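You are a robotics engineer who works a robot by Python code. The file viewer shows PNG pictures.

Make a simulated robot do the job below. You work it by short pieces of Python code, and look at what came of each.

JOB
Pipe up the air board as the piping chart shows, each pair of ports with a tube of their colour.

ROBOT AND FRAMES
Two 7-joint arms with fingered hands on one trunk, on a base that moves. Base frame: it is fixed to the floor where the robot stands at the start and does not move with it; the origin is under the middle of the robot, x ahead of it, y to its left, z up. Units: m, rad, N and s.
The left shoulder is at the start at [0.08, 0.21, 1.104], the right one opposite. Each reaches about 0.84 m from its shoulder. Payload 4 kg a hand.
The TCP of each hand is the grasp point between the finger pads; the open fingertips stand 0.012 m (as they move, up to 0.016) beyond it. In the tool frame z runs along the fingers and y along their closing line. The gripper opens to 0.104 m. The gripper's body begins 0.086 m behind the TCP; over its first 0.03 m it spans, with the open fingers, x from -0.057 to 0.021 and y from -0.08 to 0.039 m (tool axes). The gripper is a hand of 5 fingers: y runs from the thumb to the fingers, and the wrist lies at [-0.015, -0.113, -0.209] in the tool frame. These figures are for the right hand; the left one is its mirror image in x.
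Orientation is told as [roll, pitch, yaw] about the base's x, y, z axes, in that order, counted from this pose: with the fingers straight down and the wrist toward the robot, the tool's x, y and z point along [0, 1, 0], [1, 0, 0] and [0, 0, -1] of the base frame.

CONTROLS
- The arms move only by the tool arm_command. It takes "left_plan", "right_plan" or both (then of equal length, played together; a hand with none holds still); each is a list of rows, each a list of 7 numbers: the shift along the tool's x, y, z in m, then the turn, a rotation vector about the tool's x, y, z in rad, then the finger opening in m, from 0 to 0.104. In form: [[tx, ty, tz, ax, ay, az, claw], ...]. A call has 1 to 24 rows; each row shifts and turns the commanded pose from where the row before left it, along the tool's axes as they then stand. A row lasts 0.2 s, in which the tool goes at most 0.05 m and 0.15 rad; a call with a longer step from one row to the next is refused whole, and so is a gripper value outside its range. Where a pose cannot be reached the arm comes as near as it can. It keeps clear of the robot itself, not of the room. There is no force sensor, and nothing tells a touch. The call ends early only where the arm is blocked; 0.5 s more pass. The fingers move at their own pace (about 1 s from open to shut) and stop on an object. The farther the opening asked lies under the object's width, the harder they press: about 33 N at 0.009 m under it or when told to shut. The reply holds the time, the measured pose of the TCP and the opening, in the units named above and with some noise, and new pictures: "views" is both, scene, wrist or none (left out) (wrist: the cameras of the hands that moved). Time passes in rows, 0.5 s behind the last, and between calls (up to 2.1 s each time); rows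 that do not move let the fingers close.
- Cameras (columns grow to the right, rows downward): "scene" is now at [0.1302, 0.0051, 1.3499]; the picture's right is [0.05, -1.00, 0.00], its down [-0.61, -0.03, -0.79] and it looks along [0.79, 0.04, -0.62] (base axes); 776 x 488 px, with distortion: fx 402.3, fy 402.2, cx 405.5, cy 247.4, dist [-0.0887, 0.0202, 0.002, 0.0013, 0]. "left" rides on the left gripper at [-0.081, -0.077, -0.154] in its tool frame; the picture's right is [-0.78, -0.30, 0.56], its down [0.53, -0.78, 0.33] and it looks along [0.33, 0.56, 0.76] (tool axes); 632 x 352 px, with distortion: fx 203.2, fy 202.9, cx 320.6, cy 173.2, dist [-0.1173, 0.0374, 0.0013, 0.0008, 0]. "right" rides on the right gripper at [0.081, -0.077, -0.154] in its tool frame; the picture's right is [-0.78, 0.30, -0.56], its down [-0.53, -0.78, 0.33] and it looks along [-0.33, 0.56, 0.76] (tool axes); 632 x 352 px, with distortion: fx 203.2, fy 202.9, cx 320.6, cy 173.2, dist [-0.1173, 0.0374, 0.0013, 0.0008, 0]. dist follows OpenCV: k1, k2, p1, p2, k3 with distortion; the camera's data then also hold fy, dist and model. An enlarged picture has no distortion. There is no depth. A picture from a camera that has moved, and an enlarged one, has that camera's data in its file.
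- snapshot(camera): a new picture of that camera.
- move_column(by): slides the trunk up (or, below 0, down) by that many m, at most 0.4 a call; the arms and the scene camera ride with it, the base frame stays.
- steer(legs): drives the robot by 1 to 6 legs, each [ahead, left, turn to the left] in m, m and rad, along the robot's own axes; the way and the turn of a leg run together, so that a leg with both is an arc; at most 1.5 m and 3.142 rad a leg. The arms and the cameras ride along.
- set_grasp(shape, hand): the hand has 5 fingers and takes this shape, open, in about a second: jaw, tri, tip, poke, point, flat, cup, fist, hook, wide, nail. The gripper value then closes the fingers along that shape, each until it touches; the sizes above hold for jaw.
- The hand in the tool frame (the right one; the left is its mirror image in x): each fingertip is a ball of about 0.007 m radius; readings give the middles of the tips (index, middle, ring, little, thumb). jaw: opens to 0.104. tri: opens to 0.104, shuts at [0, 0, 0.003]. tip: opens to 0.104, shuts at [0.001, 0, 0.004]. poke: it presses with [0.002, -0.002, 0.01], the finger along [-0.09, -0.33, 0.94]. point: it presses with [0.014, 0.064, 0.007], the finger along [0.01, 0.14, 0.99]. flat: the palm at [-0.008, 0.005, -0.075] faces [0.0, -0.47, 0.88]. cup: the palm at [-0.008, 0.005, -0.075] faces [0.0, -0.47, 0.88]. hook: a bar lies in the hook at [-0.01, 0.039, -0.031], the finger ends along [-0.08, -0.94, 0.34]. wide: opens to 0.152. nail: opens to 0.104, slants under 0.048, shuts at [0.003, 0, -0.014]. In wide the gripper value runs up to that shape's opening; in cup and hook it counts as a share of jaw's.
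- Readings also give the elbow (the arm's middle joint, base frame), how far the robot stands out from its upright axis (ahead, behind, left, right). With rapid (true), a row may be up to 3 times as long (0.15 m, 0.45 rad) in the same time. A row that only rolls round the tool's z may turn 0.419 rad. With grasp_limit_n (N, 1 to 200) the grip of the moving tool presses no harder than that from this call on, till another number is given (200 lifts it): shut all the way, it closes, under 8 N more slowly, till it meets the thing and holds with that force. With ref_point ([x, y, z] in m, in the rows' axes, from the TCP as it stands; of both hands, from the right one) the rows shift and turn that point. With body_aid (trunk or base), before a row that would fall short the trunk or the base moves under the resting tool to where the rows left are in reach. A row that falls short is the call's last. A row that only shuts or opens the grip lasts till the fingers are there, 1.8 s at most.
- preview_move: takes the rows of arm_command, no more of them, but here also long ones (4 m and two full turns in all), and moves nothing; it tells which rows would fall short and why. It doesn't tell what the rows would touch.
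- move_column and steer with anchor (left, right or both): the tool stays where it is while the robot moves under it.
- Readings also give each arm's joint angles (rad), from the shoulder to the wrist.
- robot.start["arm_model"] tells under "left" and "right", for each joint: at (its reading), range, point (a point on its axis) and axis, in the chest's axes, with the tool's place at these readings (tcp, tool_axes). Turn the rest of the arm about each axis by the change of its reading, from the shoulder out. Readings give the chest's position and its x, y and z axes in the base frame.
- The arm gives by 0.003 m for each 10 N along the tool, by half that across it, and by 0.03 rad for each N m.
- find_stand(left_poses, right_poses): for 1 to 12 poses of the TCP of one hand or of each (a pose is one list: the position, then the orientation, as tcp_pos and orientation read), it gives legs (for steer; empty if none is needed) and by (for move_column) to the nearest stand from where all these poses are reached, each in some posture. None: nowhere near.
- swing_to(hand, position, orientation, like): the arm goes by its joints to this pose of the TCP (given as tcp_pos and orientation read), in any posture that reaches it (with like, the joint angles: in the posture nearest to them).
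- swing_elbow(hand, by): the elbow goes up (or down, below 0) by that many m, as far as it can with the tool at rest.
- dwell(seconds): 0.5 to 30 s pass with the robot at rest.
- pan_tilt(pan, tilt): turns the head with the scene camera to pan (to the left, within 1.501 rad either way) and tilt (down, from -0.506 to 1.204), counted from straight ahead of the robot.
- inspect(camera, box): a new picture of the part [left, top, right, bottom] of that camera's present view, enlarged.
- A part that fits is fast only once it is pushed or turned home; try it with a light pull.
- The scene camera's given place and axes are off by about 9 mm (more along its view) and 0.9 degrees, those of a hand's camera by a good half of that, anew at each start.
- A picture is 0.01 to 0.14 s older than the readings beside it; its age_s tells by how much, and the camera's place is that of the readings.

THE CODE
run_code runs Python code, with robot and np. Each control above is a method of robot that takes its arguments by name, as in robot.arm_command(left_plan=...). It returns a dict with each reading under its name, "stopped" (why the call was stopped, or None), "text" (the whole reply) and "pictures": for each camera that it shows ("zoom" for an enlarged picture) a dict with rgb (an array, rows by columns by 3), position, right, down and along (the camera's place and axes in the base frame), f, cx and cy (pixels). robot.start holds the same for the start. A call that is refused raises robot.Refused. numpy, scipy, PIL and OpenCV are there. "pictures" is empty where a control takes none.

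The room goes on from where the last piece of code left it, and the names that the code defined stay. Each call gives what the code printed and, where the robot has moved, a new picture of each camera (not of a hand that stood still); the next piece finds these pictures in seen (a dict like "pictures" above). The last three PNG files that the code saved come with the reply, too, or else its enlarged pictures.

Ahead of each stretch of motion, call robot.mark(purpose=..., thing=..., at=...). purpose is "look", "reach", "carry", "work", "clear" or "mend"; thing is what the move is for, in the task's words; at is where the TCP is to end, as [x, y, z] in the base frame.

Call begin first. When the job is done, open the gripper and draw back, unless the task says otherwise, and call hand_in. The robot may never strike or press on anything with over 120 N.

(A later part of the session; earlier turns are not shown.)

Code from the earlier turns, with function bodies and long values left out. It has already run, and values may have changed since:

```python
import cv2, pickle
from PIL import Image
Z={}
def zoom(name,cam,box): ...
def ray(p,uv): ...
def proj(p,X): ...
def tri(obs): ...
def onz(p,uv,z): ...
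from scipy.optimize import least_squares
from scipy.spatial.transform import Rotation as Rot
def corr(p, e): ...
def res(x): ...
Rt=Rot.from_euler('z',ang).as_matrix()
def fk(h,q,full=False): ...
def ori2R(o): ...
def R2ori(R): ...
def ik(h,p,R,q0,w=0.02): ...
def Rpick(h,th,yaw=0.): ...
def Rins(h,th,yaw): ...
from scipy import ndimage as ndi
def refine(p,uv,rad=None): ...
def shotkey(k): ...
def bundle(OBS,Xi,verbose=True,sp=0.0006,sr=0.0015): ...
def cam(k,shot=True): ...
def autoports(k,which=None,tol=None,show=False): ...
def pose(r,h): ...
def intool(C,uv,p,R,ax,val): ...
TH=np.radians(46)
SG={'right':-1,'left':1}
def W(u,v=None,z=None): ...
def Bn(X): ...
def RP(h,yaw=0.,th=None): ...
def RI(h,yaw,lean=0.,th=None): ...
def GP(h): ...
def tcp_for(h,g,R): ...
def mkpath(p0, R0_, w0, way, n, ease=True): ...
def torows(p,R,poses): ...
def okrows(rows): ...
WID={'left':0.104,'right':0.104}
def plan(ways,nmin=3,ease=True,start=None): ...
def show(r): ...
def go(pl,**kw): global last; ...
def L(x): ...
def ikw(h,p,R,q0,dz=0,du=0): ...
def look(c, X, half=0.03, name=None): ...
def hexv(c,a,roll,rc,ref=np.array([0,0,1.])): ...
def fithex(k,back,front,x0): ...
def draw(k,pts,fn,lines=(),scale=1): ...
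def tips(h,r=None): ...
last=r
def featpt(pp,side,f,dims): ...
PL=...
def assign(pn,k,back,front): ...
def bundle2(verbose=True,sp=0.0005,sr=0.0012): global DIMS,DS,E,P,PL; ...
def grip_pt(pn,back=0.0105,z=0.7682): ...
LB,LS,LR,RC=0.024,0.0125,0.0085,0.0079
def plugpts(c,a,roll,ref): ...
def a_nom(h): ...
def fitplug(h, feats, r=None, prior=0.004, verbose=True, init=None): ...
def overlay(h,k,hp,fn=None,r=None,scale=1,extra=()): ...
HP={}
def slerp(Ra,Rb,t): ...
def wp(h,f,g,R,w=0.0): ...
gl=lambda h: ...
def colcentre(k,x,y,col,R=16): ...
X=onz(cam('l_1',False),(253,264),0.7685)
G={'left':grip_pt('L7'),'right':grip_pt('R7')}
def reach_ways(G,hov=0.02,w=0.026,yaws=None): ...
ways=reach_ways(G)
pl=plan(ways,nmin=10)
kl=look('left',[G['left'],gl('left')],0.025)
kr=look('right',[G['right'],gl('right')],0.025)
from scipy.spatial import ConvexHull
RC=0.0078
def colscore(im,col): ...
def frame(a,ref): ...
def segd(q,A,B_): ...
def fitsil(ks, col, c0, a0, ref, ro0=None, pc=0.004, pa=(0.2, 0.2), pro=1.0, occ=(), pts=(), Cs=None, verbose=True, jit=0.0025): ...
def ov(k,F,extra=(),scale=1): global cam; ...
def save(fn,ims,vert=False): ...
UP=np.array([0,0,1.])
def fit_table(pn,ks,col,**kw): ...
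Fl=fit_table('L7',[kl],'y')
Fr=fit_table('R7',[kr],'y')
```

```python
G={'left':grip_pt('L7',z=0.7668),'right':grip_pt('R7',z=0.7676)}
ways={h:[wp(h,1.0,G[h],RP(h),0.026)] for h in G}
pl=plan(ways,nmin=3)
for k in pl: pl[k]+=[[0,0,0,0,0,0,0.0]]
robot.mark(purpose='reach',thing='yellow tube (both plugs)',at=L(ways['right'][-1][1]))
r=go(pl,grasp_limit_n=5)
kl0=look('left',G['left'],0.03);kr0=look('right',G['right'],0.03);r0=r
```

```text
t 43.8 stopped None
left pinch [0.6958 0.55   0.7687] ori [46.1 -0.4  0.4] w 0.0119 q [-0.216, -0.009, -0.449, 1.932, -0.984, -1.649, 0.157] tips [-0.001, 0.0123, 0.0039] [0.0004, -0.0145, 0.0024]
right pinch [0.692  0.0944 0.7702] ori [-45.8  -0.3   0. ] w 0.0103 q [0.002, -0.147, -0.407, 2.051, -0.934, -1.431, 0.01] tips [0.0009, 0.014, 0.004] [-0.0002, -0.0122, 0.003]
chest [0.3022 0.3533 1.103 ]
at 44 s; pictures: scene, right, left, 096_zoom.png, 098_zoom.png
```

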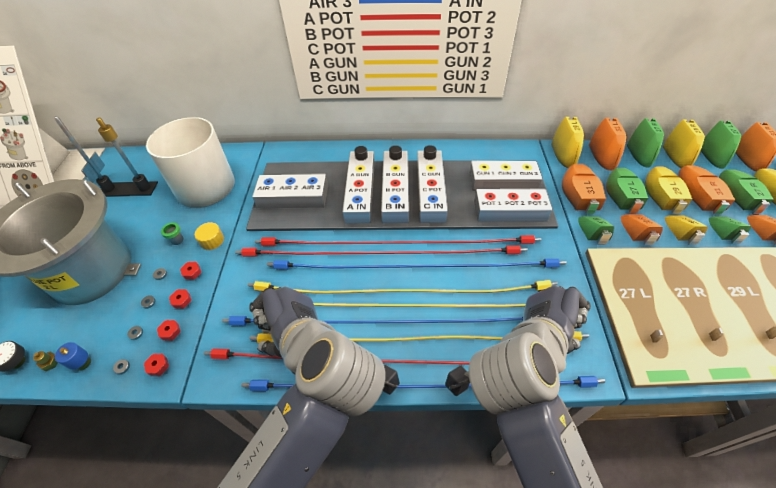

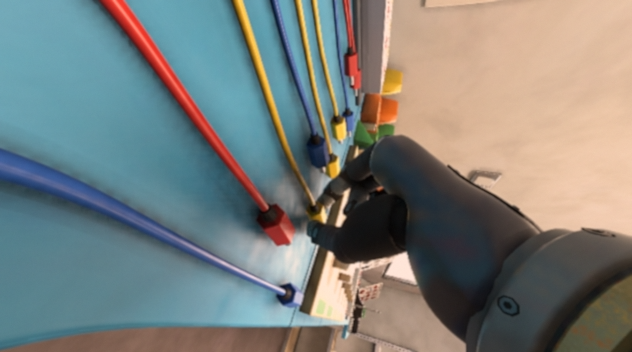

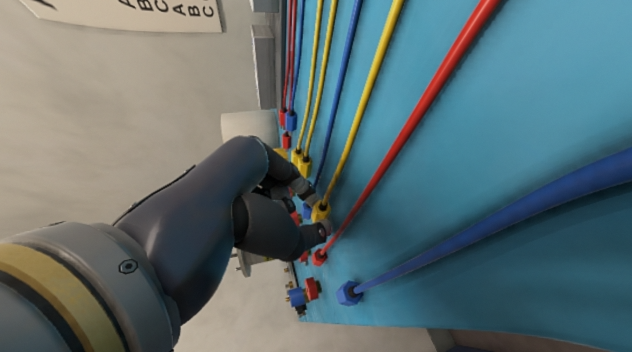

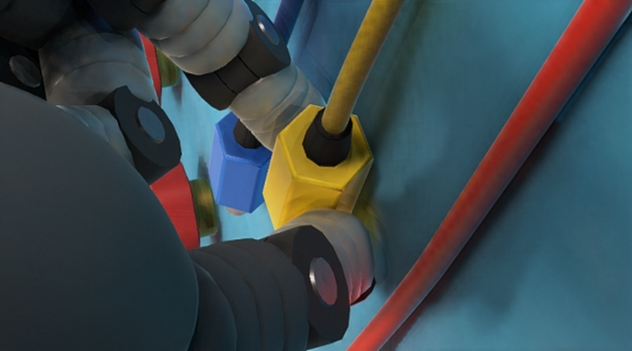

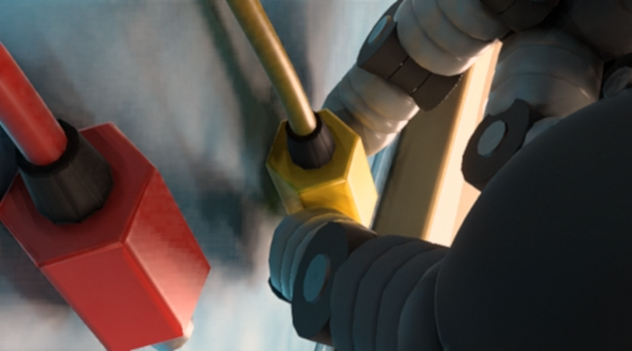

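```python
def colscore(im,col):
    im=im.astype(float)+1;r,g,b=im[...,0],im[...,1],im[...,2];s=r+g+b+12
    if col=='y': return np.clip(((np.minimum(r,g*1.35)-b)/s-0.10)/0.18,0,1)
    if col=='r': return np.clip(((r-np.maximum(g,b))/s-0.12)/0.2,0,1)
    if col=='b': return np.clip(((b-np.maximum(g,r))/s-0.08)/0.13,0,1)
def occl(h,r=None):
    p,R=pose(r or last,h);ti,tt=tips(h,r)
    return [(tt,tt+R@np.array([0,-0.022,-0.04]),0.0095),(ti,ti+R@np.array([0,0.015,-0.04]),0.0085)]
def inhand(h,F,r=None,verbose=True):
    r=r or last;p,R=pose(r,h);c=R.T@(F['c']-p);a=R.T@F['a'];an=a_nom(h);ey=np.array([0,1.,0]);en=np.cross(ey,an)*(-SG[h]*-1)
    up=np.cross(ey,a)*SG[h];up/=np.linalg.norm(up);sd=np.cross(a,up)*SG[h]
    if verbose:
        print(h,'pivot %.1f side %.1f roll %.0f'%(np.degrees(np.arctan2(a@en,a@an)),np.degrees(np.arcsin(a[1])),np.degrees(F['ro'])),'tips (along,up,side) mm',[(np.array([(np.array(r[h+'_fingertips'][i])-c)@e for e in (a,up,sd)])*1000).round(1).tolist() for i in (0,4)])
    HP[h]=(c,a,F['ro']);return c,a
def fit_hand(h,ks,col,r=None,fresh=False,**kw):
    r=r or last;p,R=pose(r,h)
    if fresh: a=a_nom(h);c=GP(h)-a*0.0105;ro=0.
    else: c,a,ro=HP[h]
    ref=R@(np.cross([0,1.,0],a_nom(h))*SG[h])
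    F=fitsil(ks,col,p+R@c,R@a,ref,ro0=kw.pop('ro0',ro),occ=occl(h,r),**kw);inhand(h,F,r);return F
Fl=fit_hand('left',[kl0],'y',fresh=True,pc=0.002,pts=[(kl0,'j',(333,122))]);Fr=fit_hand('right',[kr0],'y',fresh=True,pc=0.002,pts=[(kr0,'j',(303,124))])
tp=lambda h:[(t,0.007,(255,0,0)) for t in tips(h)]
save('o.png',[ov(kl0,Fl,tp('left')),ov(kr0,Fr,tp('right'))])
```

```text
inliers 28/31 back [0.6939 0.5393 0.767 ] tip [0.6954 0.5757 0.7668] axis [ 0.0403  0.9992 -0.0075] roll 2 sd [0.0011 0.0006 0.0004 0.0156 0.0082 0.0361]
left pivot -0.6 side 2.7 roll 2 tips (along,up,side) mm [[11.3, 1.1, 13.8], [9.9, 3.2, -13.0]]
inliers 18/32 back [0.6915 0.1078 0.7695] tip [0.697  0.0717 0.7692] axis [ 0.1519 -0.9884 -0.0088] roll -3 sd [0.0013 0.0006 0.0004 0.0098 0.0144 0.0175]
right pivot -0.3 side 8.7 roll -3 tips (along,up,side) mm [[15.5, 0.2, 12.3], [11.6, 1.7, -13.6]]
at 44 s; pictures: o.png
```

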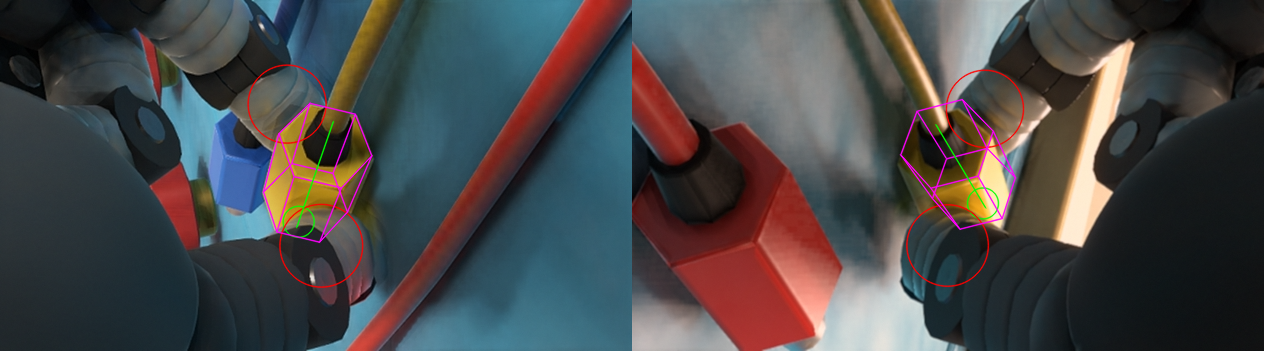

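```python
ways={h:[wp(h,1.0,gl(h)+W(0,-SG[h]*0.002,0.022),pose(last,h)[1],0.0)] for h in G}
pl=plan(ways,nmin=4)
robot.mark(purpose='carry',thing='yellow tube to C GUN and GUN 1',at=L(ways['right'][-1][1]))
r=go(pl)
kl=look('left',gl('left'),0.03);kr=look('right',gl('right'),0.03)
```

```text
t 45.1 stopped None
left pinch [0.6947 0.5472 0.7877] ori [46.2 -0.2  0.4] w 0.0077 q [-0.229, 0.031, -0.457, 1.974, -0.977, -1.712, 0.106] tips [-0.0013, 0.0122, 0.0054] [0.0, -0.015, 0.0036]
right pinch [0.692  0.097  0.7905] ori [-45.8  -0.3   0. ] w 0.0004 q [-0.005, -0.101, -0.421, 2.098, -0.92, -1.506, -0.045] tips [0.0008, 0.0068, 0.0049] [0.0003, -0.007, 0.0031]
chest [0.3026 0.3533 1.103 ]
at 45 s; pictures: scene, right, left, 102_zoom.png, 104_zoom.png
```

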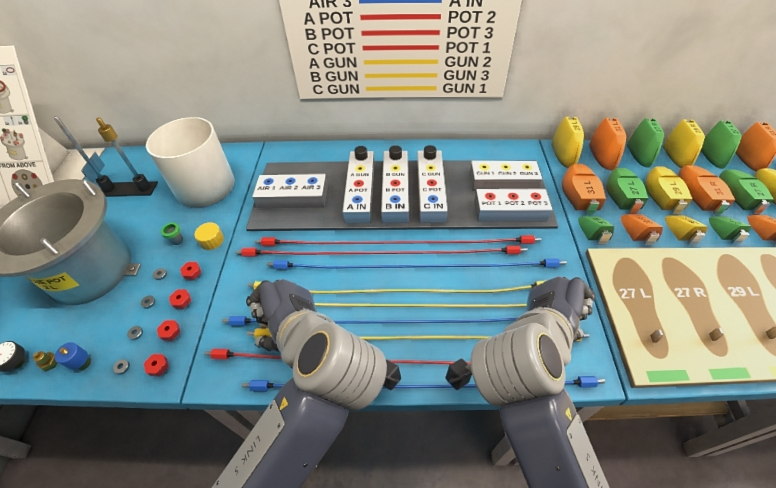

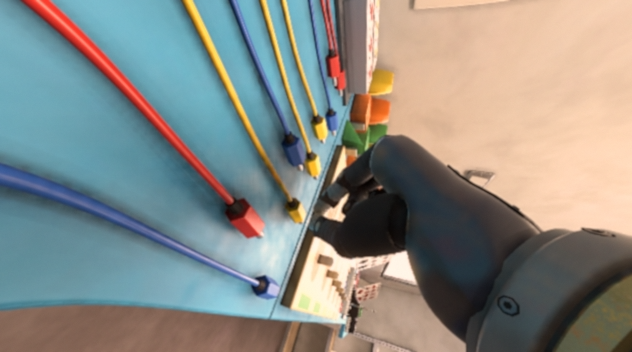

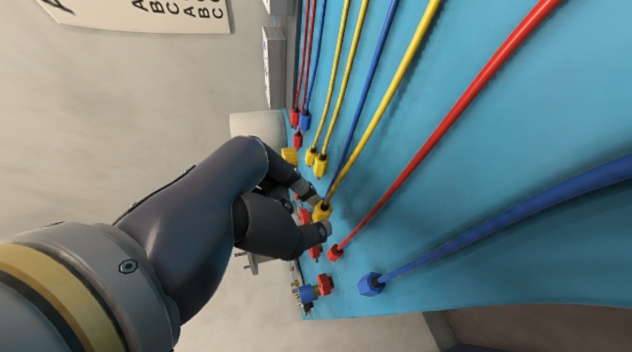

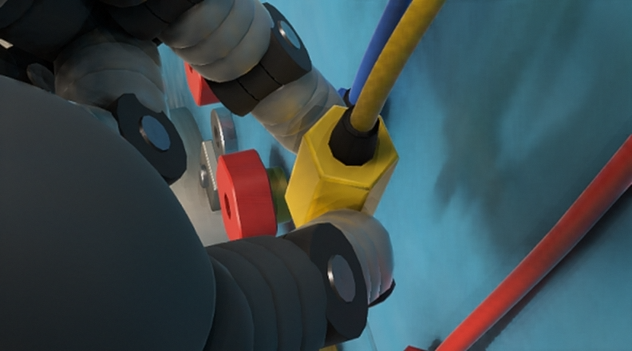

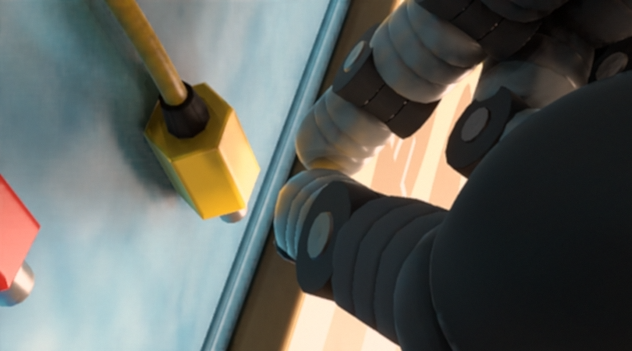

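```python
kl_a=kl
r=robot.dwell(seconds=2);last=r;show(r)
kl=look('left',gl('left'),0.03);kr=look('right',[gl('right'),W(PL['R7'][:3])],0.025)
Fl=fit_hand('left',[kl],'y',pc=0.002)
Fr=fit_table('R7',[kr],'y')
save('o.png',[Z[kl_a]['rgb'],Z[kl]['rgb']]);save('o2.png',[ov(kl,Fl,tp('left')),ov(kr,Fr,tp('right'))])
```

```text
t 47.1 stopped None
left pinch [0.6945 0.5471 0.7882] ori [46.2 -0.1  0.4] w 0.0077 q [-0.229, 0.033, -0.457, 1.974, -0.977, -1.716, 0.105] tips [-0.0013, 0.0122, 0.0054] [0.0, -0.015, 0.0036]
right pinch [0.692  0.0969 0.7902] ori [-45.8  -0.3   0. ] w 0.0004 q [-0.005, -0.101, -0.419, 2.096, -0.92, -1.506, -0.044] tips [0.0023, 0.0045, 0.004] [-0.0001, -0.0059, 0.003]
chest [0.3026 0.3533 1.103 ]
inliers 27/35 back [0.6933 0.5367 0.7844] tip [0.6961 0.5731 0.7864] axis [0.0781 0.9954 0.0549] roll 9 sd [0.0015 0.0008 0.0005 0.0194 0.0117 0.026 ]
left pivot 3.0 side 4.8 roll 9 tips (along,up,side) mm [[12.3, 1.3, 12.5], [9.8, 3.5, -14.5]]
inliers 34/54 back [0.6915 0.1079 0.7693] tip [0.692  0.0714 0.7701] axis [ 0.015  -0.9997  0.0212] roll -9 sd [0.0018 0.001  0.001  0.0177 0.0149 0.0236]
at 48 s; pictures: scene, o.png, o2.png
```

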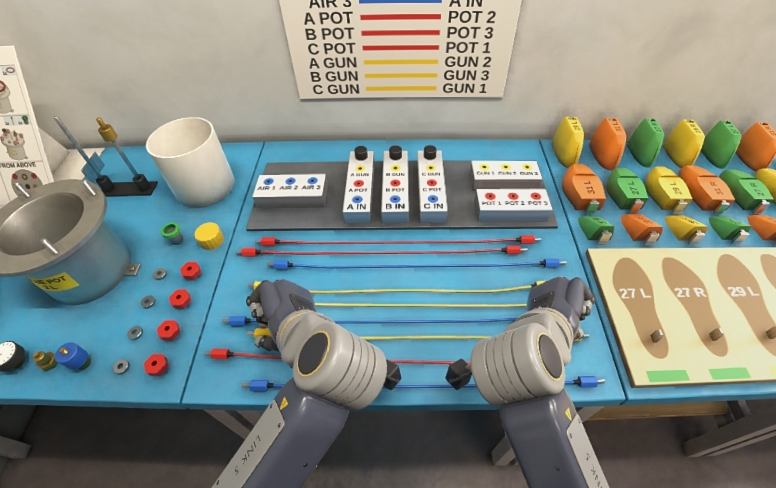

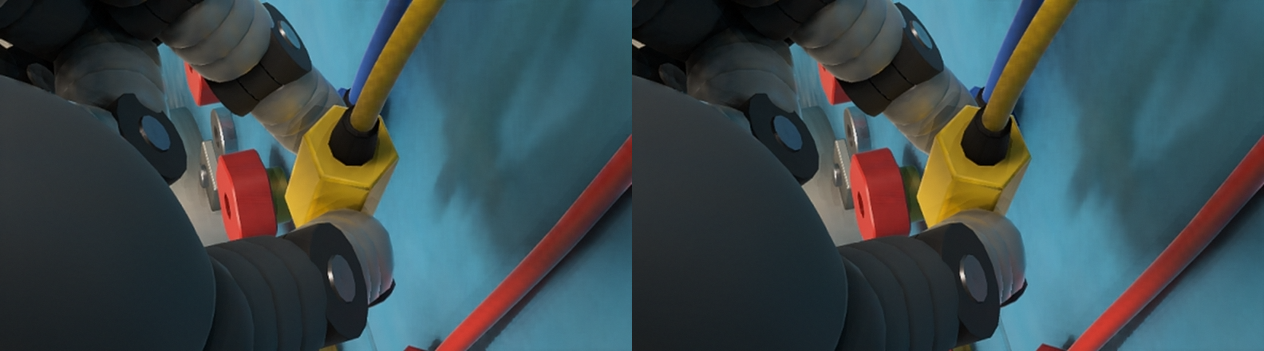

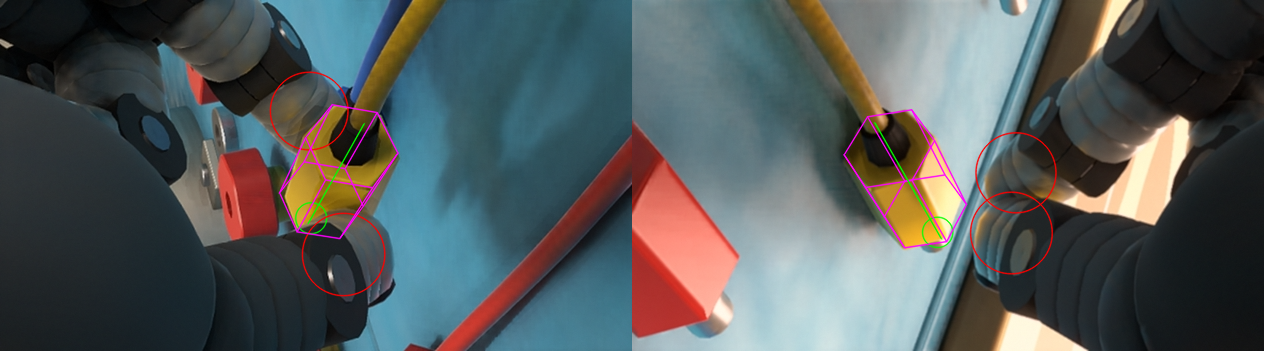

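```python
def crop(k,box,s=3,gam=0.6,grid=20):
    im=Z[k]['rgb'][box[1]:box[3],box[0]:box[2]].astype(float)/255
    im=cv2.resize((im**gam*255).astype(np.uint8),None,fx=s,fy=s,interpolation=cv2.INTER_CUBIC)
    for x in range((box[0]//grid+1)*grid,box[2],grid):
        X=int((x-box[0]+.5)*s);cv2.line(im,(X,0),(X,8),(255,255,255),1);cv2.putText(im,str(x),(X-12,20),0,0.38,(255,255,255),1)
    for y in range((box[1]//grid+1)*grid,box[3],grid):
        Y=int((y-box[1]+.5)*s);cv2.line(im,(0,Y),(8,Y),(255,255,255),1);cv2.putText(im,str(y),(10,Y+4),0,0.38,(255,255,255),1)
    return im
save('o.png',[crop(kl0,(200,40,420,340)),crop(kr0,(212,40,432,340))])
```

```text
at 48 s; pictures: o.png
```

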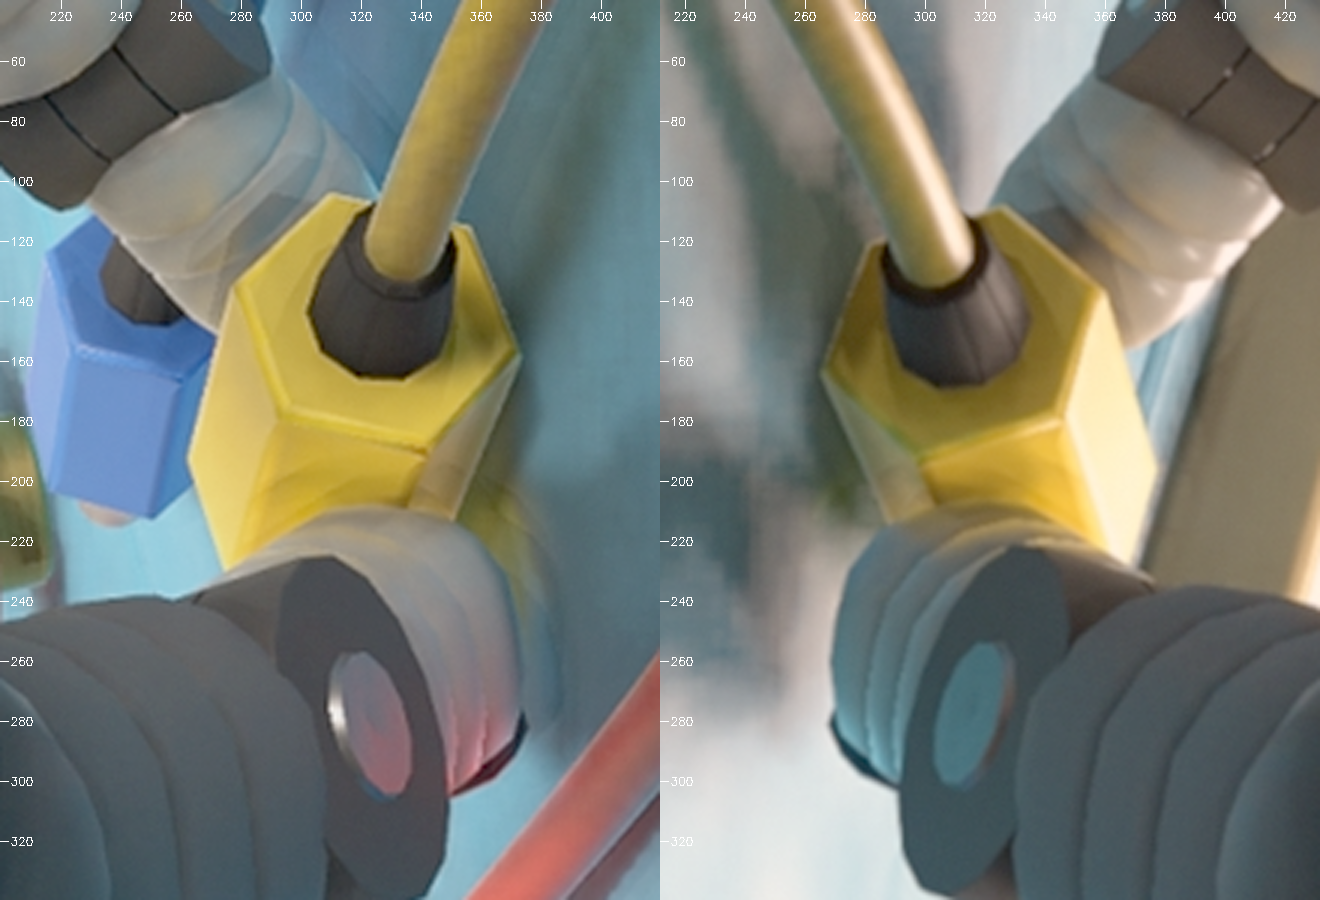

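```python
def manual(h,k,back,front,j,r=None,fresh=True,**kw):
    pts=[(k,'b',u) for u in back]+[(k,'f',u) for u in front]+([(k,'j',j)] if j else [])
    return fit_hand(h,[],'y',r=r,fresh=fresh,pts=pts,pc=0.003,jit=0,**kw)
keep=dict(HP)
Fl=manual('left',kl0,[(310,104),(277,136),(292,178),(343,189),(373,159),(356,115)],[(262,192)],(335,127),r=r0)
Fr=manual('right',kr0,[(325,108),(360,138),(347,179),(297,193),(266,164),(281,120)],[(377,195)],(301,125),r=r0)
HP.update(keep)
for h,k,F,ut,ui in (('left',kl0,Fl,(324,258),(292,122)),('right',kr0,Fr,(319,257),(352,120))):
    C=cam(k)
    for uv,t in zip((ui,ut),tips(h,r0)):
        o,d=ray(C,uv);X=o+d*((t-o)@d);print(h,'seen',Bn(X),'read',Bn(t),'above axis mm',round((X[2]-F['c'][2])*1000,1),'px/mm',C['f']/((X-o)@C['along'])/1000)
save('o.png',[ov(kl0,Fl,[(t,0.007,(255,0,0)) for t in tips('left',r0)]),ov(kr0,Fr,[(t,0.007,(255,0,0)) for t in tips('right',r0)])])
```

```text
inliers 0/0 back [0.6923 0.5364 0.7678] tip [0.6941 0.5728 0.7678] axis [ 0.0495  0.9988 -0.001 ] roll 2 sd [0.0014 0.0007 0.0005 0.0084 0.0076 0.0113]
left pivot -0.2 side 3.2 roll 2 tips (along,up,side) mm [[14.4, 0.3, 15.2], [12.8, 2.3, -11.6]]
inliers 0/0 back [0.6906 0.1071 0.7691] tip [0.692  0.0706 0.7692] axis [ 0.0373 -0.9993  0.002 ] roll 1 sd [0.0012 0.0006 0.0004 0.006  0.0075 0.0101]
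right pivot 0.3 side 2.1 roll 1 tips (along,up,side) mm [[13.3, 0.4, 14.9], [12.4, 1.9, -11.3]]
left seen [0.7051 0.5514 0.7679] read [0.7082 0.55   0.7682] above axis mm 0.0 px/mm 5.641142818845624
left seen [0.6794 0.5504 0.77  ] read [0.6813 0.5497 0.77  ] above axis mm 2.2 px/mm 6.130343850206573
right seen [0.7042 0.0933 0.7699] read [0.706  0.0943 0.7696] above axis mm 0.8 px/mm 5.570146710361261
right seen [0.6783 0.0934 0.772 ] read [0.6798 0.0943 0.771 ] above axis mm 2.9 px/mm 6.0475140946845265
at 48 s; pictures: o.png
```

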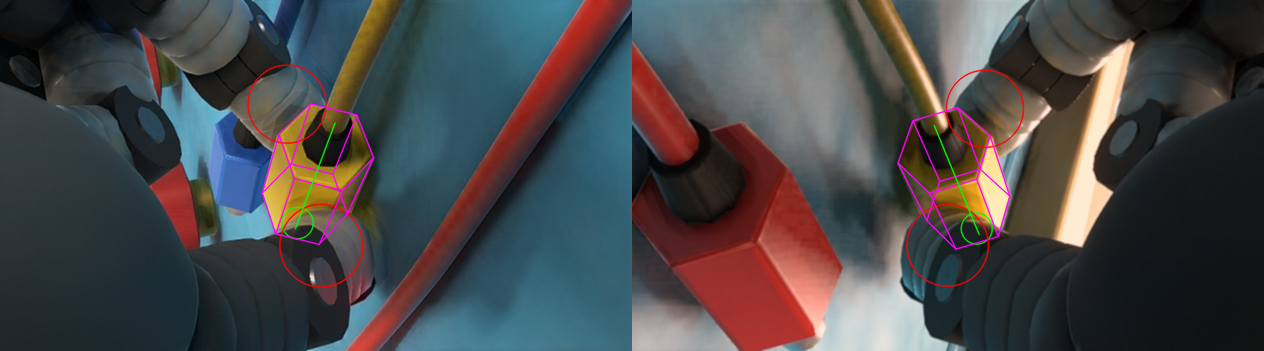

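```python
robot.mark(purpose='mend',thing='right plug of the yellow tube',at=L(last['right_tcp_pos']))
r=robot.set_grasp(shape='nail',hand='right');last=r
r=go({'right_plan':[[0,0,0,0,0,0,0.025]]})
print(r['right_fingertips'])
kr=look('right',tips('right'),0.025);k2=look('scene',tips('right'),0.03)
save('o.png',[draw(kr,tp('right'),None,scale=2)])
```

```text
t 51.9 stopped None
left pinch [0.6945 0.5471 0.7882] ori [46.2 -0.1  0.4] w 0.0073 q [-0.229, 0.033, -0.457, 1.974, -0.977, -1.716, 0.105] tips [-0.0013, 0.0122, 0.0054] [-0.0011, -0.0153, 0.0029]
right pinch [0.692  0.0969 0.7902] ori [-45.8  -0.3   0. ] w 0.0249 q [-0.005, -0.101, -0.419, 2.096, -0.92, -1.506, -0.044] tips [0.002, 0.02, -0.0131] [0.0026, -0.0212, -0.0148]
chest [0.3026 0.3533 1.103 ]
[[0.002, 0.02, -0.0131], [-0.0085, -0.0029, -0.0467], [-0.0254, -0.0068, -0.0551], [-0.0353, -0.0079, -0.0621], [0.0026, -0.0212, -0.0148]]
at 52 s; pictures: scene, right, o.png
```

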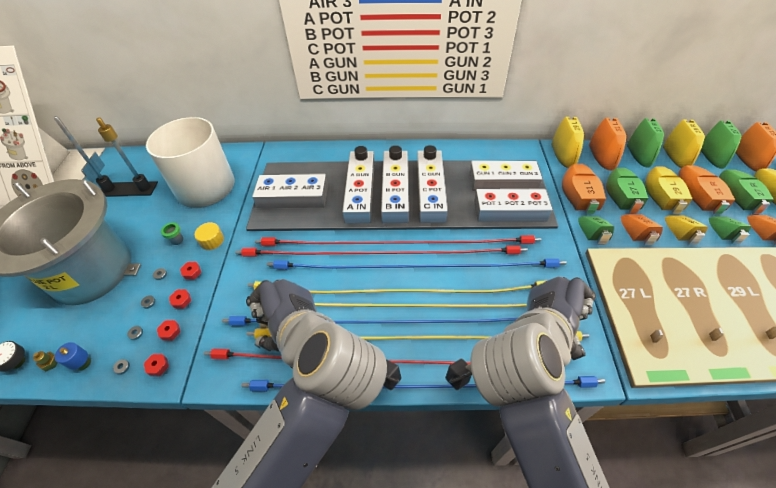

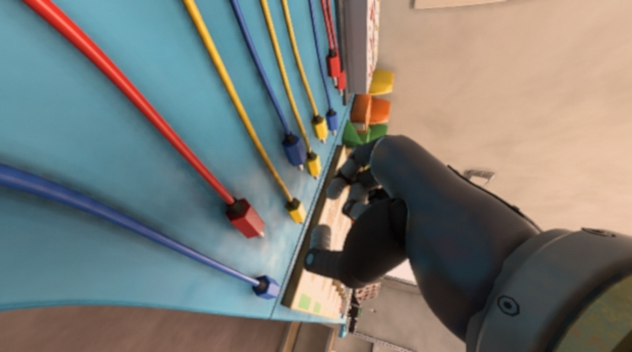

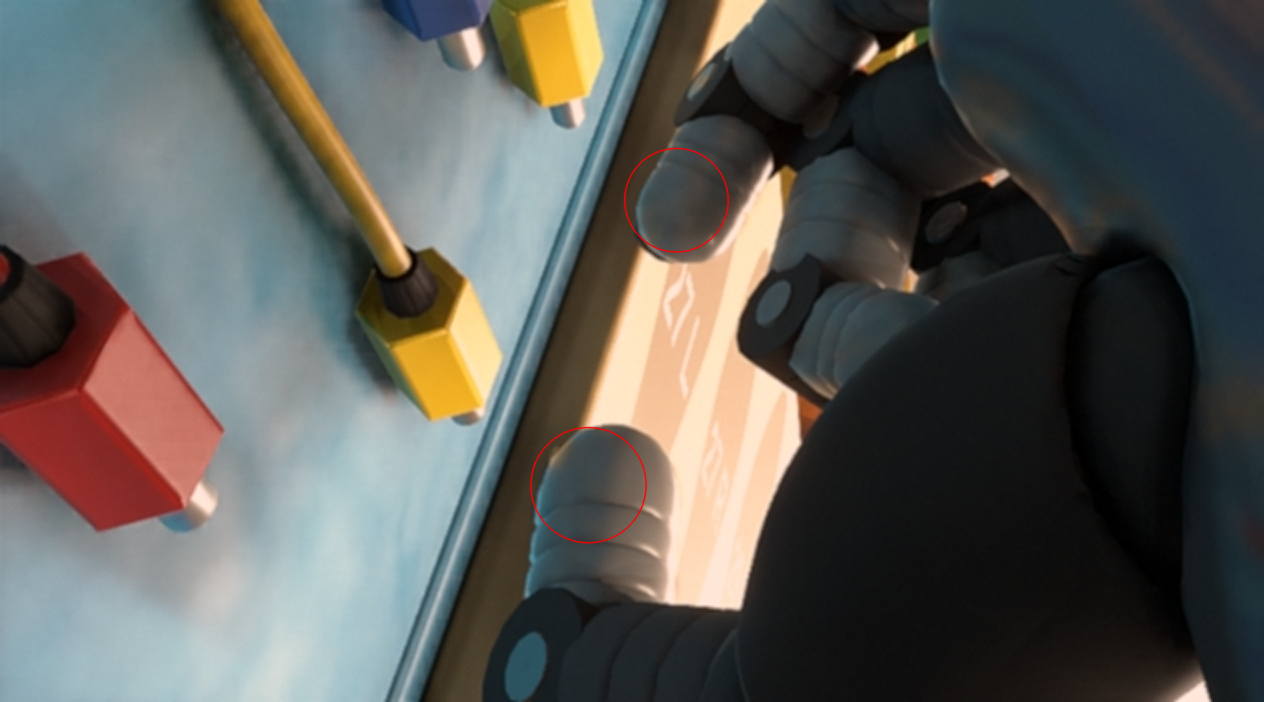

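```python
robot.mark(purpose='mend',thing='right plug of the yellow tube',at=L(G['right']))
r=robot.set_grasp(shape='tip',hand='right');last=r
h='right'
def RPp(h,yaw=0.,pitch=np.radians(-2.5)): return Rt@Rot.from_euler('z',yaw).as_matrix()@Rot.from_euler('y',pitch).as_matrix()@Rpick(h,TH)
Re=RPp(h);print('thumb-index dz',(Re@np.array([0,-0.027,0]))[2])
g=W(0.6915,0.0955,0.7685)
WID[h]=0.026
pl=plan({h:[wp(h,1.0,g,Re,0.026)]},nmin=3)
pl['right_plan']=[[0,0,0,0,0,0,0.026]]+pl['right_plan']+[[0,0,0,0,0,0,0.0]]*4
r=go(pl,grasp_limit_n=5);r0=r
kr0=look('right',g,0.03)
save('o.png',[crop(kr0,(212,40,432,340))])
```

```text
thumb-index dz -0.001177723458864072
t 57.7 stopped None
left pinch [0.6945 0.5472 0.7882] ori [46.2 -0.2  0.4] w 0.0091 q [-0.229, 0.033, -0.457, 1.974, -0.977, -1.716, 0.105] tips [-0.0013, 0.0122, 0.0054] [0.0012, -0.0146, 0.0028]
right pinch [0.6916 0.0951 0.7697] ori [-46.1  -2.2  -0.3] w 0.01 q [-0.009, -0.168, -0.408, 2.049, -0.97, -1.403, 0.052] tips [0.002, 0.0112, 0.0037] [-0.0004, -0.0133, 0.0029]
chest [0.3023 0.3534 1.103 ]
at 58 s; pictures: scene, right, o.png
```

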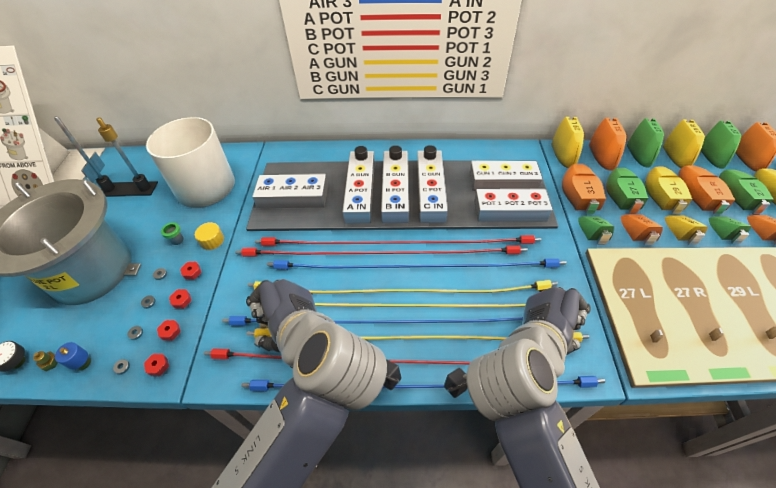

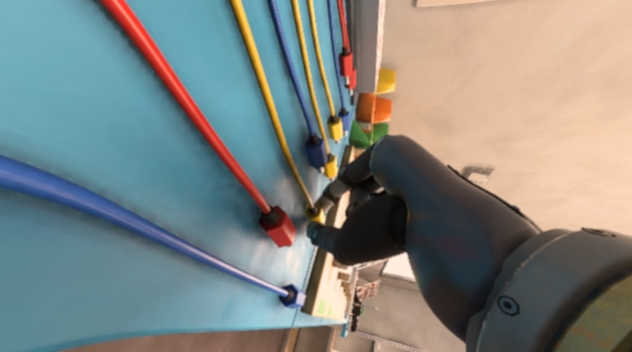

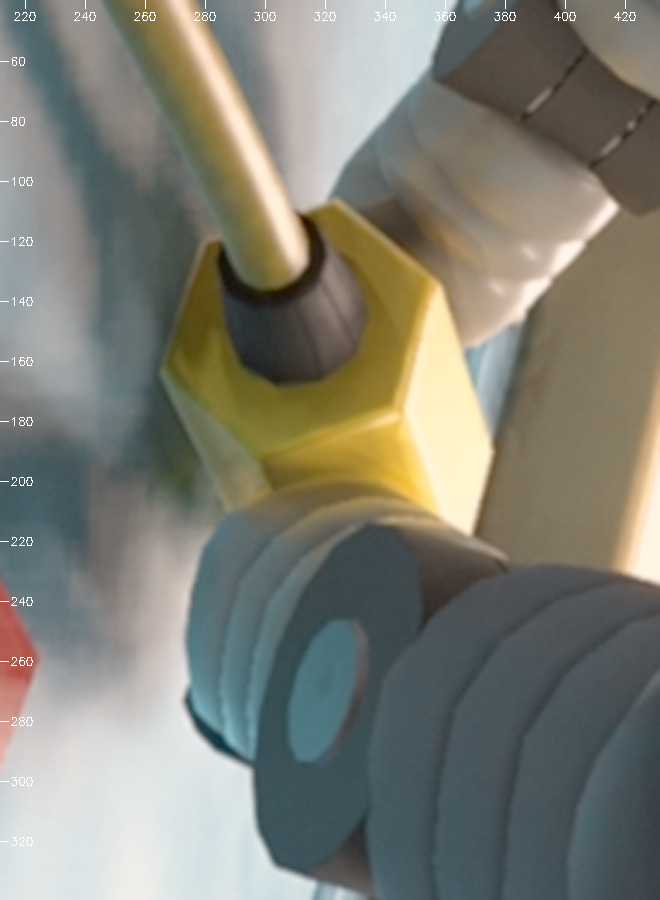

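```python
h='right'
ways={h:[wp(h,1.0,gl(h)+W(0,0.002,0.006),pose(last,h)[1],0.0)]}
pl=plan(ways,nmin=3,ease=False)
robot.mark(purpose='carry',thing='yellow tube to C GUN and GUN 1',at=L(ways['right'][-1][1]))
r=go(pl)
kr=look('right',gl('right'),0.03)
save('o.png',[crop(kr0,(212,40,432,340)),crop(kr,(212,40,432,340))])
```

```text
t 58.8 stopped None
left pinch [0.6936 0.5486 0.7876] ori [46.2 -0.2  0.4] w 0.0087 q [-0.229, 0.033, -0.457, 1.974, -0.977, -1.716, 0.105] tips [-0.0013, 0.0122, 0.0054] [0.0004, -0.0158, 0.0034]
right pinch [0.6925 0.0962 0.7759] ori [-46.1  -2.2  -0.3] w 0.0084 q [-0.012, -0.155, -0.414, 2.059, -0.969, -1.424, 0.042] tips [0.0014, 0.0072, 0.0029] [0.0011, -0.0089, 0.0022]
chest [0.3025 0.3532 1.103 ]
at 59 s; pictures: scene, right, o.png
```

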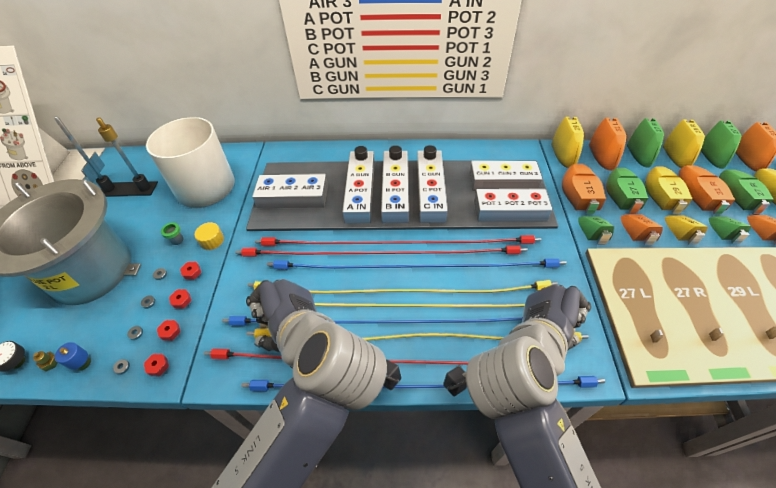

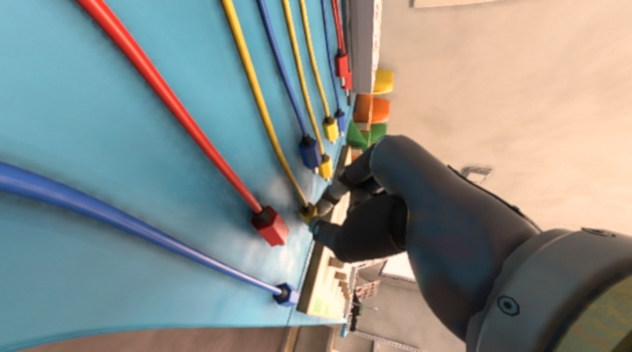

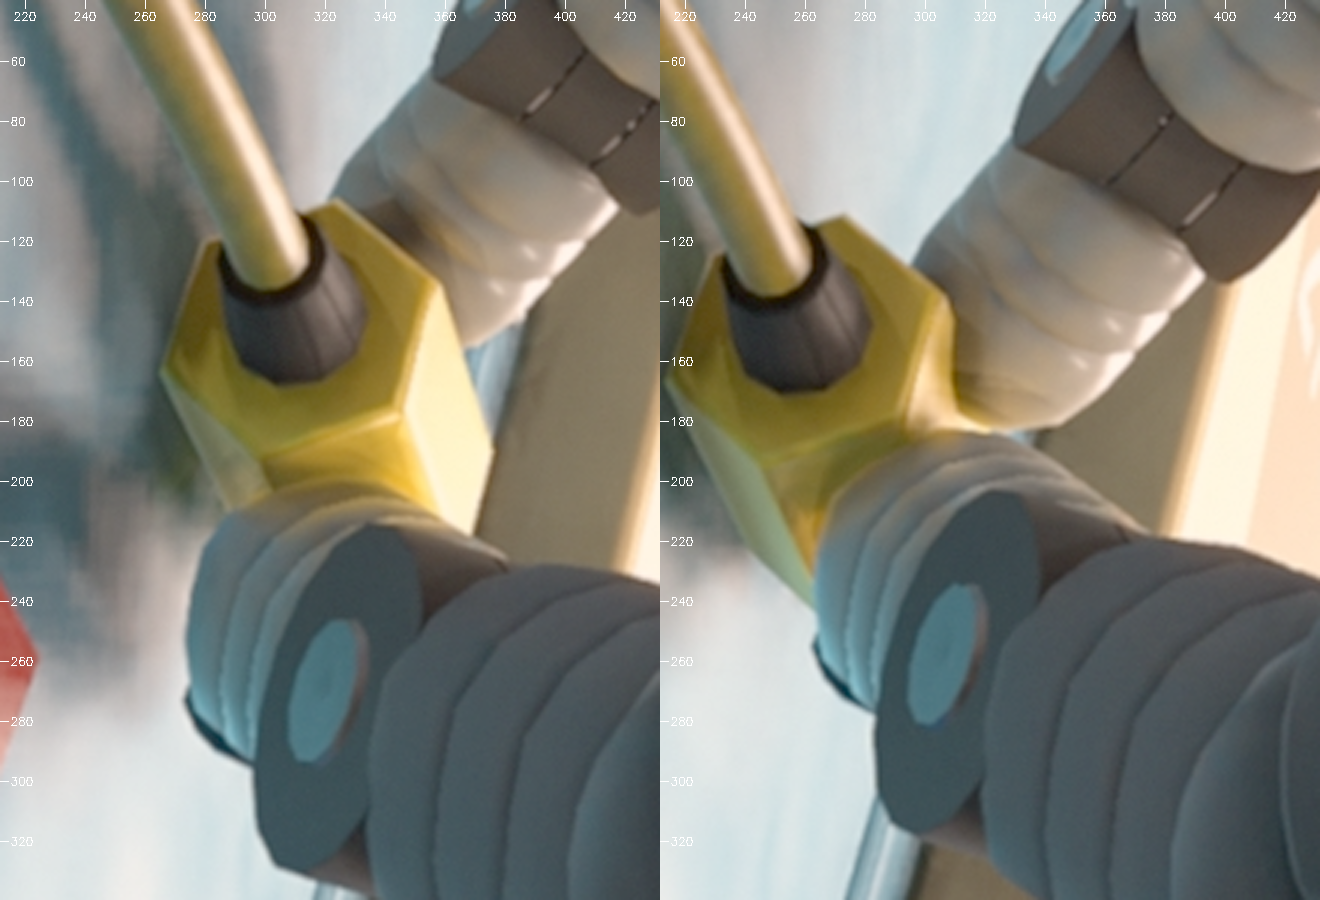

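```python
kl=look('left',gl('left'),0.025);k2=look('scene',gl('left'),0.03);k3=look('scene',gl('right'),0.03)
save('o.png',[crop(kl,(220,10,460,340))])
save('o2.png',[Z[k2]['rgb'],Z[k3]['rgb']])
```

```text
at 59 s; pictures: o.png, o2.png
```

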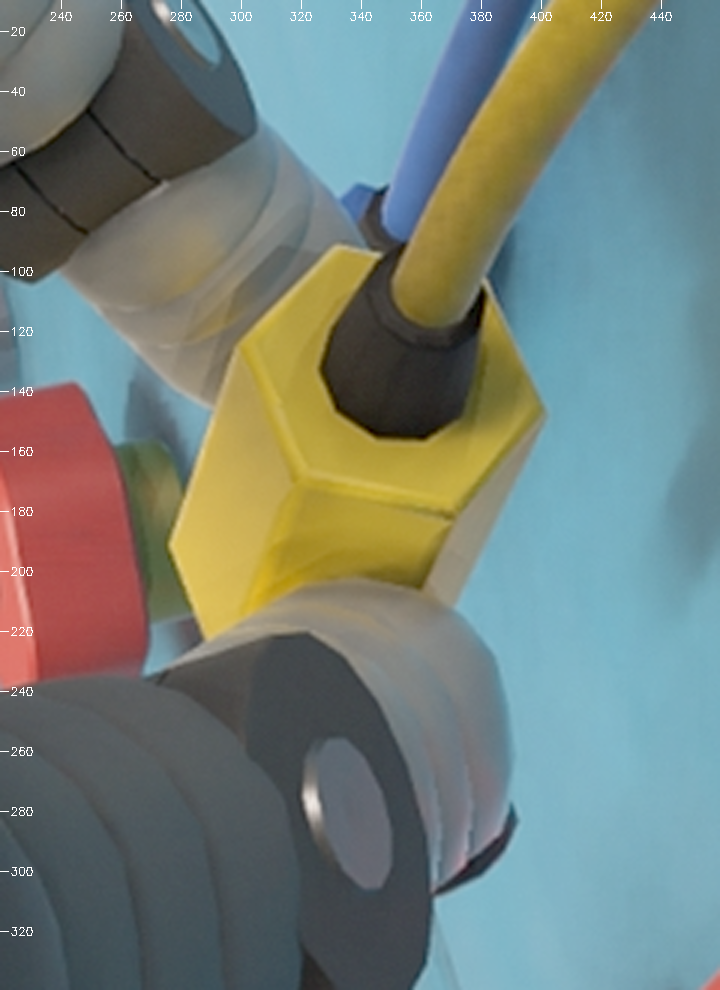

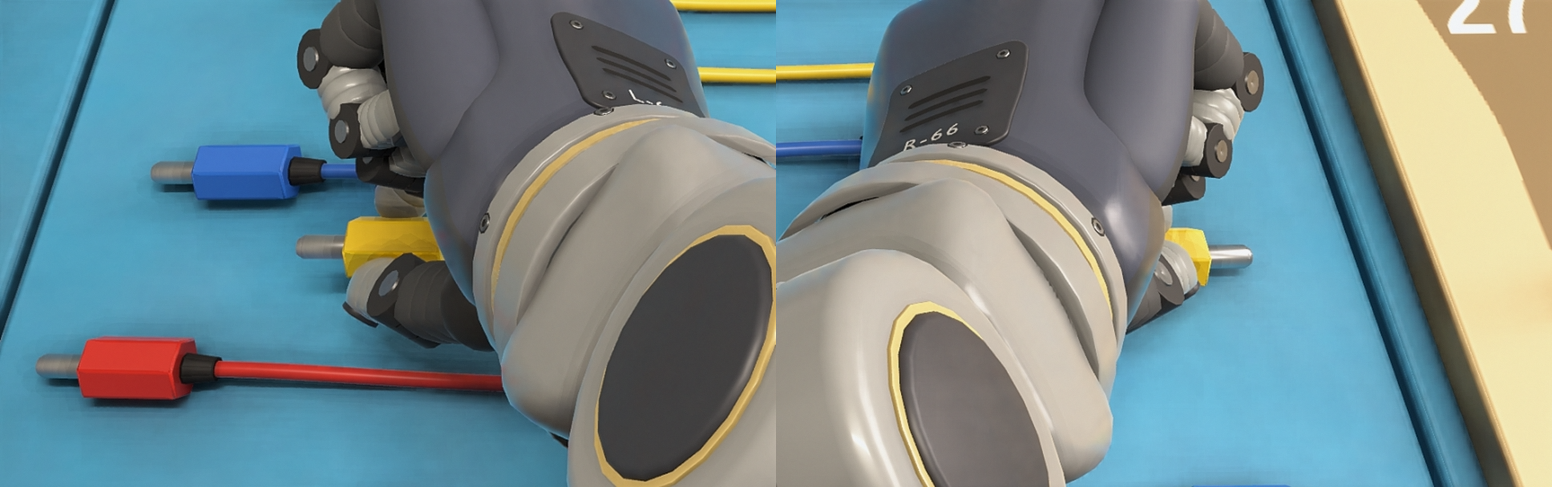

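```python
pts=[(kl,'b',u) for u in [(332,91),(299,125),(320,171),(371,181),(401,147)]]+[(kl,'f',(276,191)),(kl,'j',(364,104)),(k2,'tip',(297,246))]
Fl=fit_hand('left',[],'y',fresh=True,pts=pts,pc=0.004,jit=0)
X,e=tri([(cam(kl),(337,257)),(cam(k2),(380,285))]);print('thumb seen',Bn(X),e,'read',Bn(tips('left')[1]))
keep=dict(HP)
pts=[(kr,'b',u) for u in [(273,112),(307,141),(294,183),(245,194),(214,166)]]+[(kr,'j',(248,126)),(k3,'tip',(1252-776,256))]
Fr=fit_hand('right',[],'y',fresh=True,pts=pts,pc=0.008,jit=0)
save('o.png',[ov(kl,Fl,tp('left')),ov(kr,Fr,tp('right'))]);save('o2.png',[ov(k2,Fl,tp('left')),ov(k3,Fr,tp('right'))])
```

```text
inliers 0/0 back [0.6932 0.5371 0.7838] tip [0.6933 0.5735 0.7859] axis [0.0013 0.9983 0.0579] roll 5 sd [0.0002 0.0001 0.0001 0.0052 0.0065 0.0081]
left pivot 3.1 side 0.4 roll 5 tips (along,up,side) mm [[12.5, 1.2, 12.6], [12.2, 3.8, -15.4]]
thumb seen [0.6803 0.5495 0.7887] [0.0008, 0.0008] read [0.6778 0.5491 0.7883]
inliers 0/0 back [0.6925 0.1042 0.7741] tip [0.6916 0.0684 0.7669] axis [-0.027  -0.9798 -0.198 ] roll 10 sd [0.0008 0.0004 0.0003 0.0047 0.0265 0.011 ]
right pivot -11.5 side -1.7 roll 10 tips (along,up,side) mm [[6.3, 2.9, 7.5], [6.3, 3.6, -8.6]]
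at 59 s; pictures: o.png, o2.png
```

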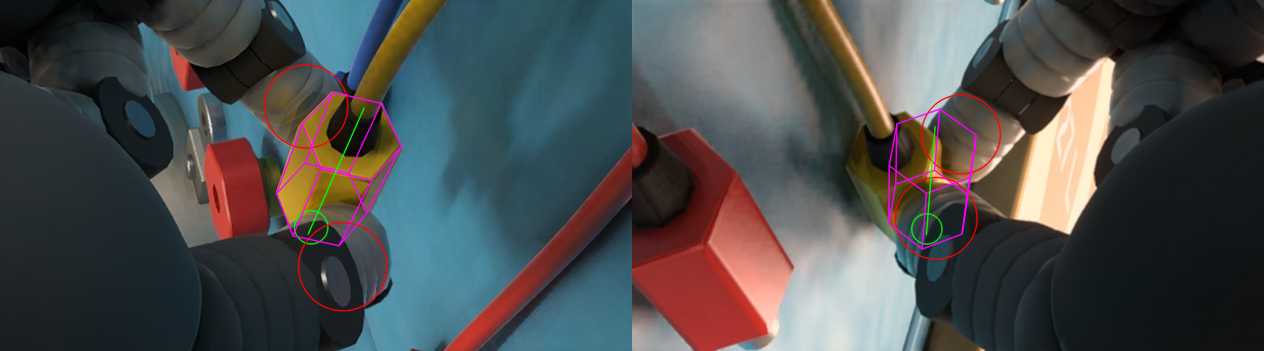

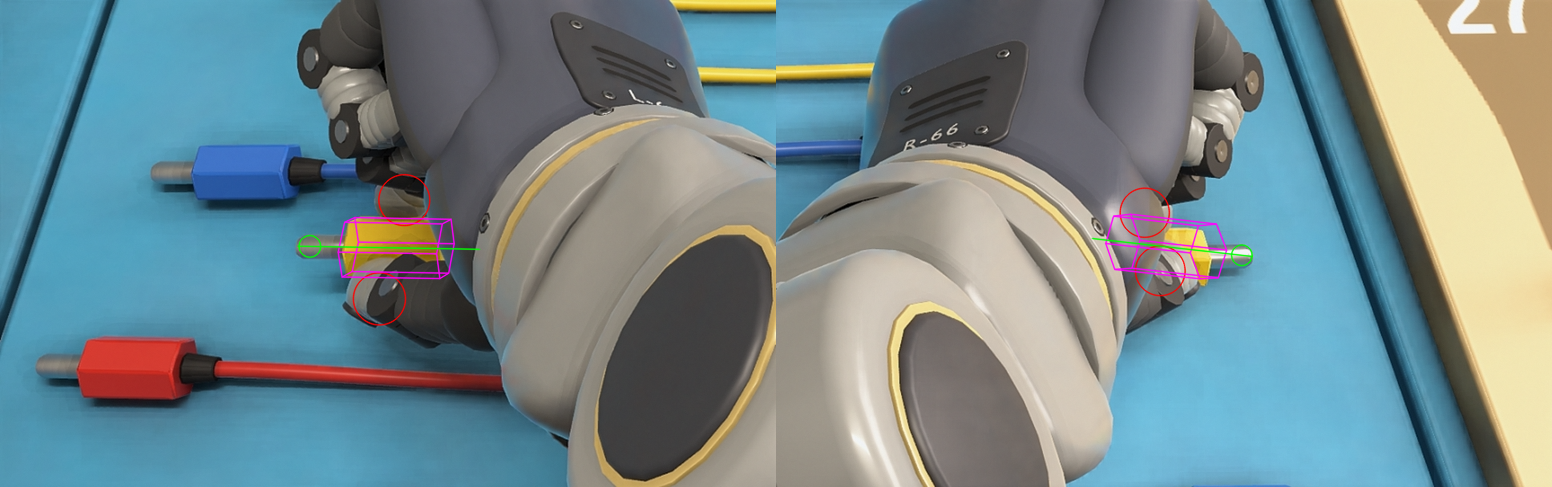

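```python
PL['R7'][2]=0.769
pts=[(kr,'b',u) for u in [(273,112),(307,141),(294,183),(245,194),(214,166)]]+[(kr,'j',(248,126)),(k3,'tip',(1252-776,256))]
Fr=fit_table('R7',[],'y',pts=pts,jit=0.002);print(PL['R7'])
h='right'
PITCH=np.radians(11)
def tipc(h,dist=0.027): return np.array([0.0,dist/2,0.004]),np.array([0.0,-dist/2,0.0028])
def grasp_pose(pn,h,back=0.012,hidx=-0.0015,pitch=None,zax=None):
    pp=PL[pn];side=SG[h];R=RPp(h,-side*pp[3],PITCH if pitch is None else pitch)
    cen=W(pp[:3])+back*W(np.sin(pp[3]),side*np.cos(pp[3]),0)
    ti,tt=tipc(h);g=cen.copy();g[2]=(zax or pp[2])+hidx-(R@(ti-GP(h)))[2]
    return g,R
g,Re=grasp_pose('R7',h);print(Bn(g),[Bn(g+Re@(t-GP(h))) for t in tipc(h)])
pl=plan({h:[wp(h,1.0,g,Re,0.023)]},nmin=3,ease=False)
for row in pl['right_plan']: row[6]=0.023
pl['right_plan']=[[0,0,0,0,0,0,0.023]]+pl['right_plan']+[[0,0,0,0,0,0,0.023]]
robot.mark(purpose='mend',thing='right plug of the yellow tube',at=L(tcp_for(h,g,Re)))
r=go(pl)
kr0=look('right',g,0.03)
save('o.png',[crop(kr0,(190,10,440,340))])
```

```text
inliers 0/0 back [0.6903 0.1054 0.7677] tip [0.6911 0.0689 0.7678] axis [ 0.0219 -0.9998  0.0032] roll -1 sd [0.0003 0.0002 0.0002 0.0054 0.0094 0.0119]
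[0.6903 0.1054 0.7677 0.0219]
[0.6905 0.0934 0.7688] [array([0.7038, 0.093 , 0.7662]), array([0.6774, 0.0933, 0.7722])]
t 61.0 stopped None
left pinch [0.6934 0.5497 0.788 ] ori [46.2 -0.2  0.4] w 0.0083 q [-0.229, 0.031, -0.457, 1.974, -0.977, -1.714, 0.105] tips [-0.0013, 0.0122, 0.0054] [-0.0009, -0.0153, 0.0021]
right pinch [0.6905 0.0957 0.7703] ori [-46.3  10.5   1.4] w 0.0238 q [0.012, -0.016, -0.405, 2.016, -0.806, -1.616, -0.183] tips [-0.0004, 0.0177, 0.004] [0.0004, -0.0194, 0.0034]
chest [0.3022 0.3538 1.1031]
at 61 s; pictures: scene, right, o.png
```

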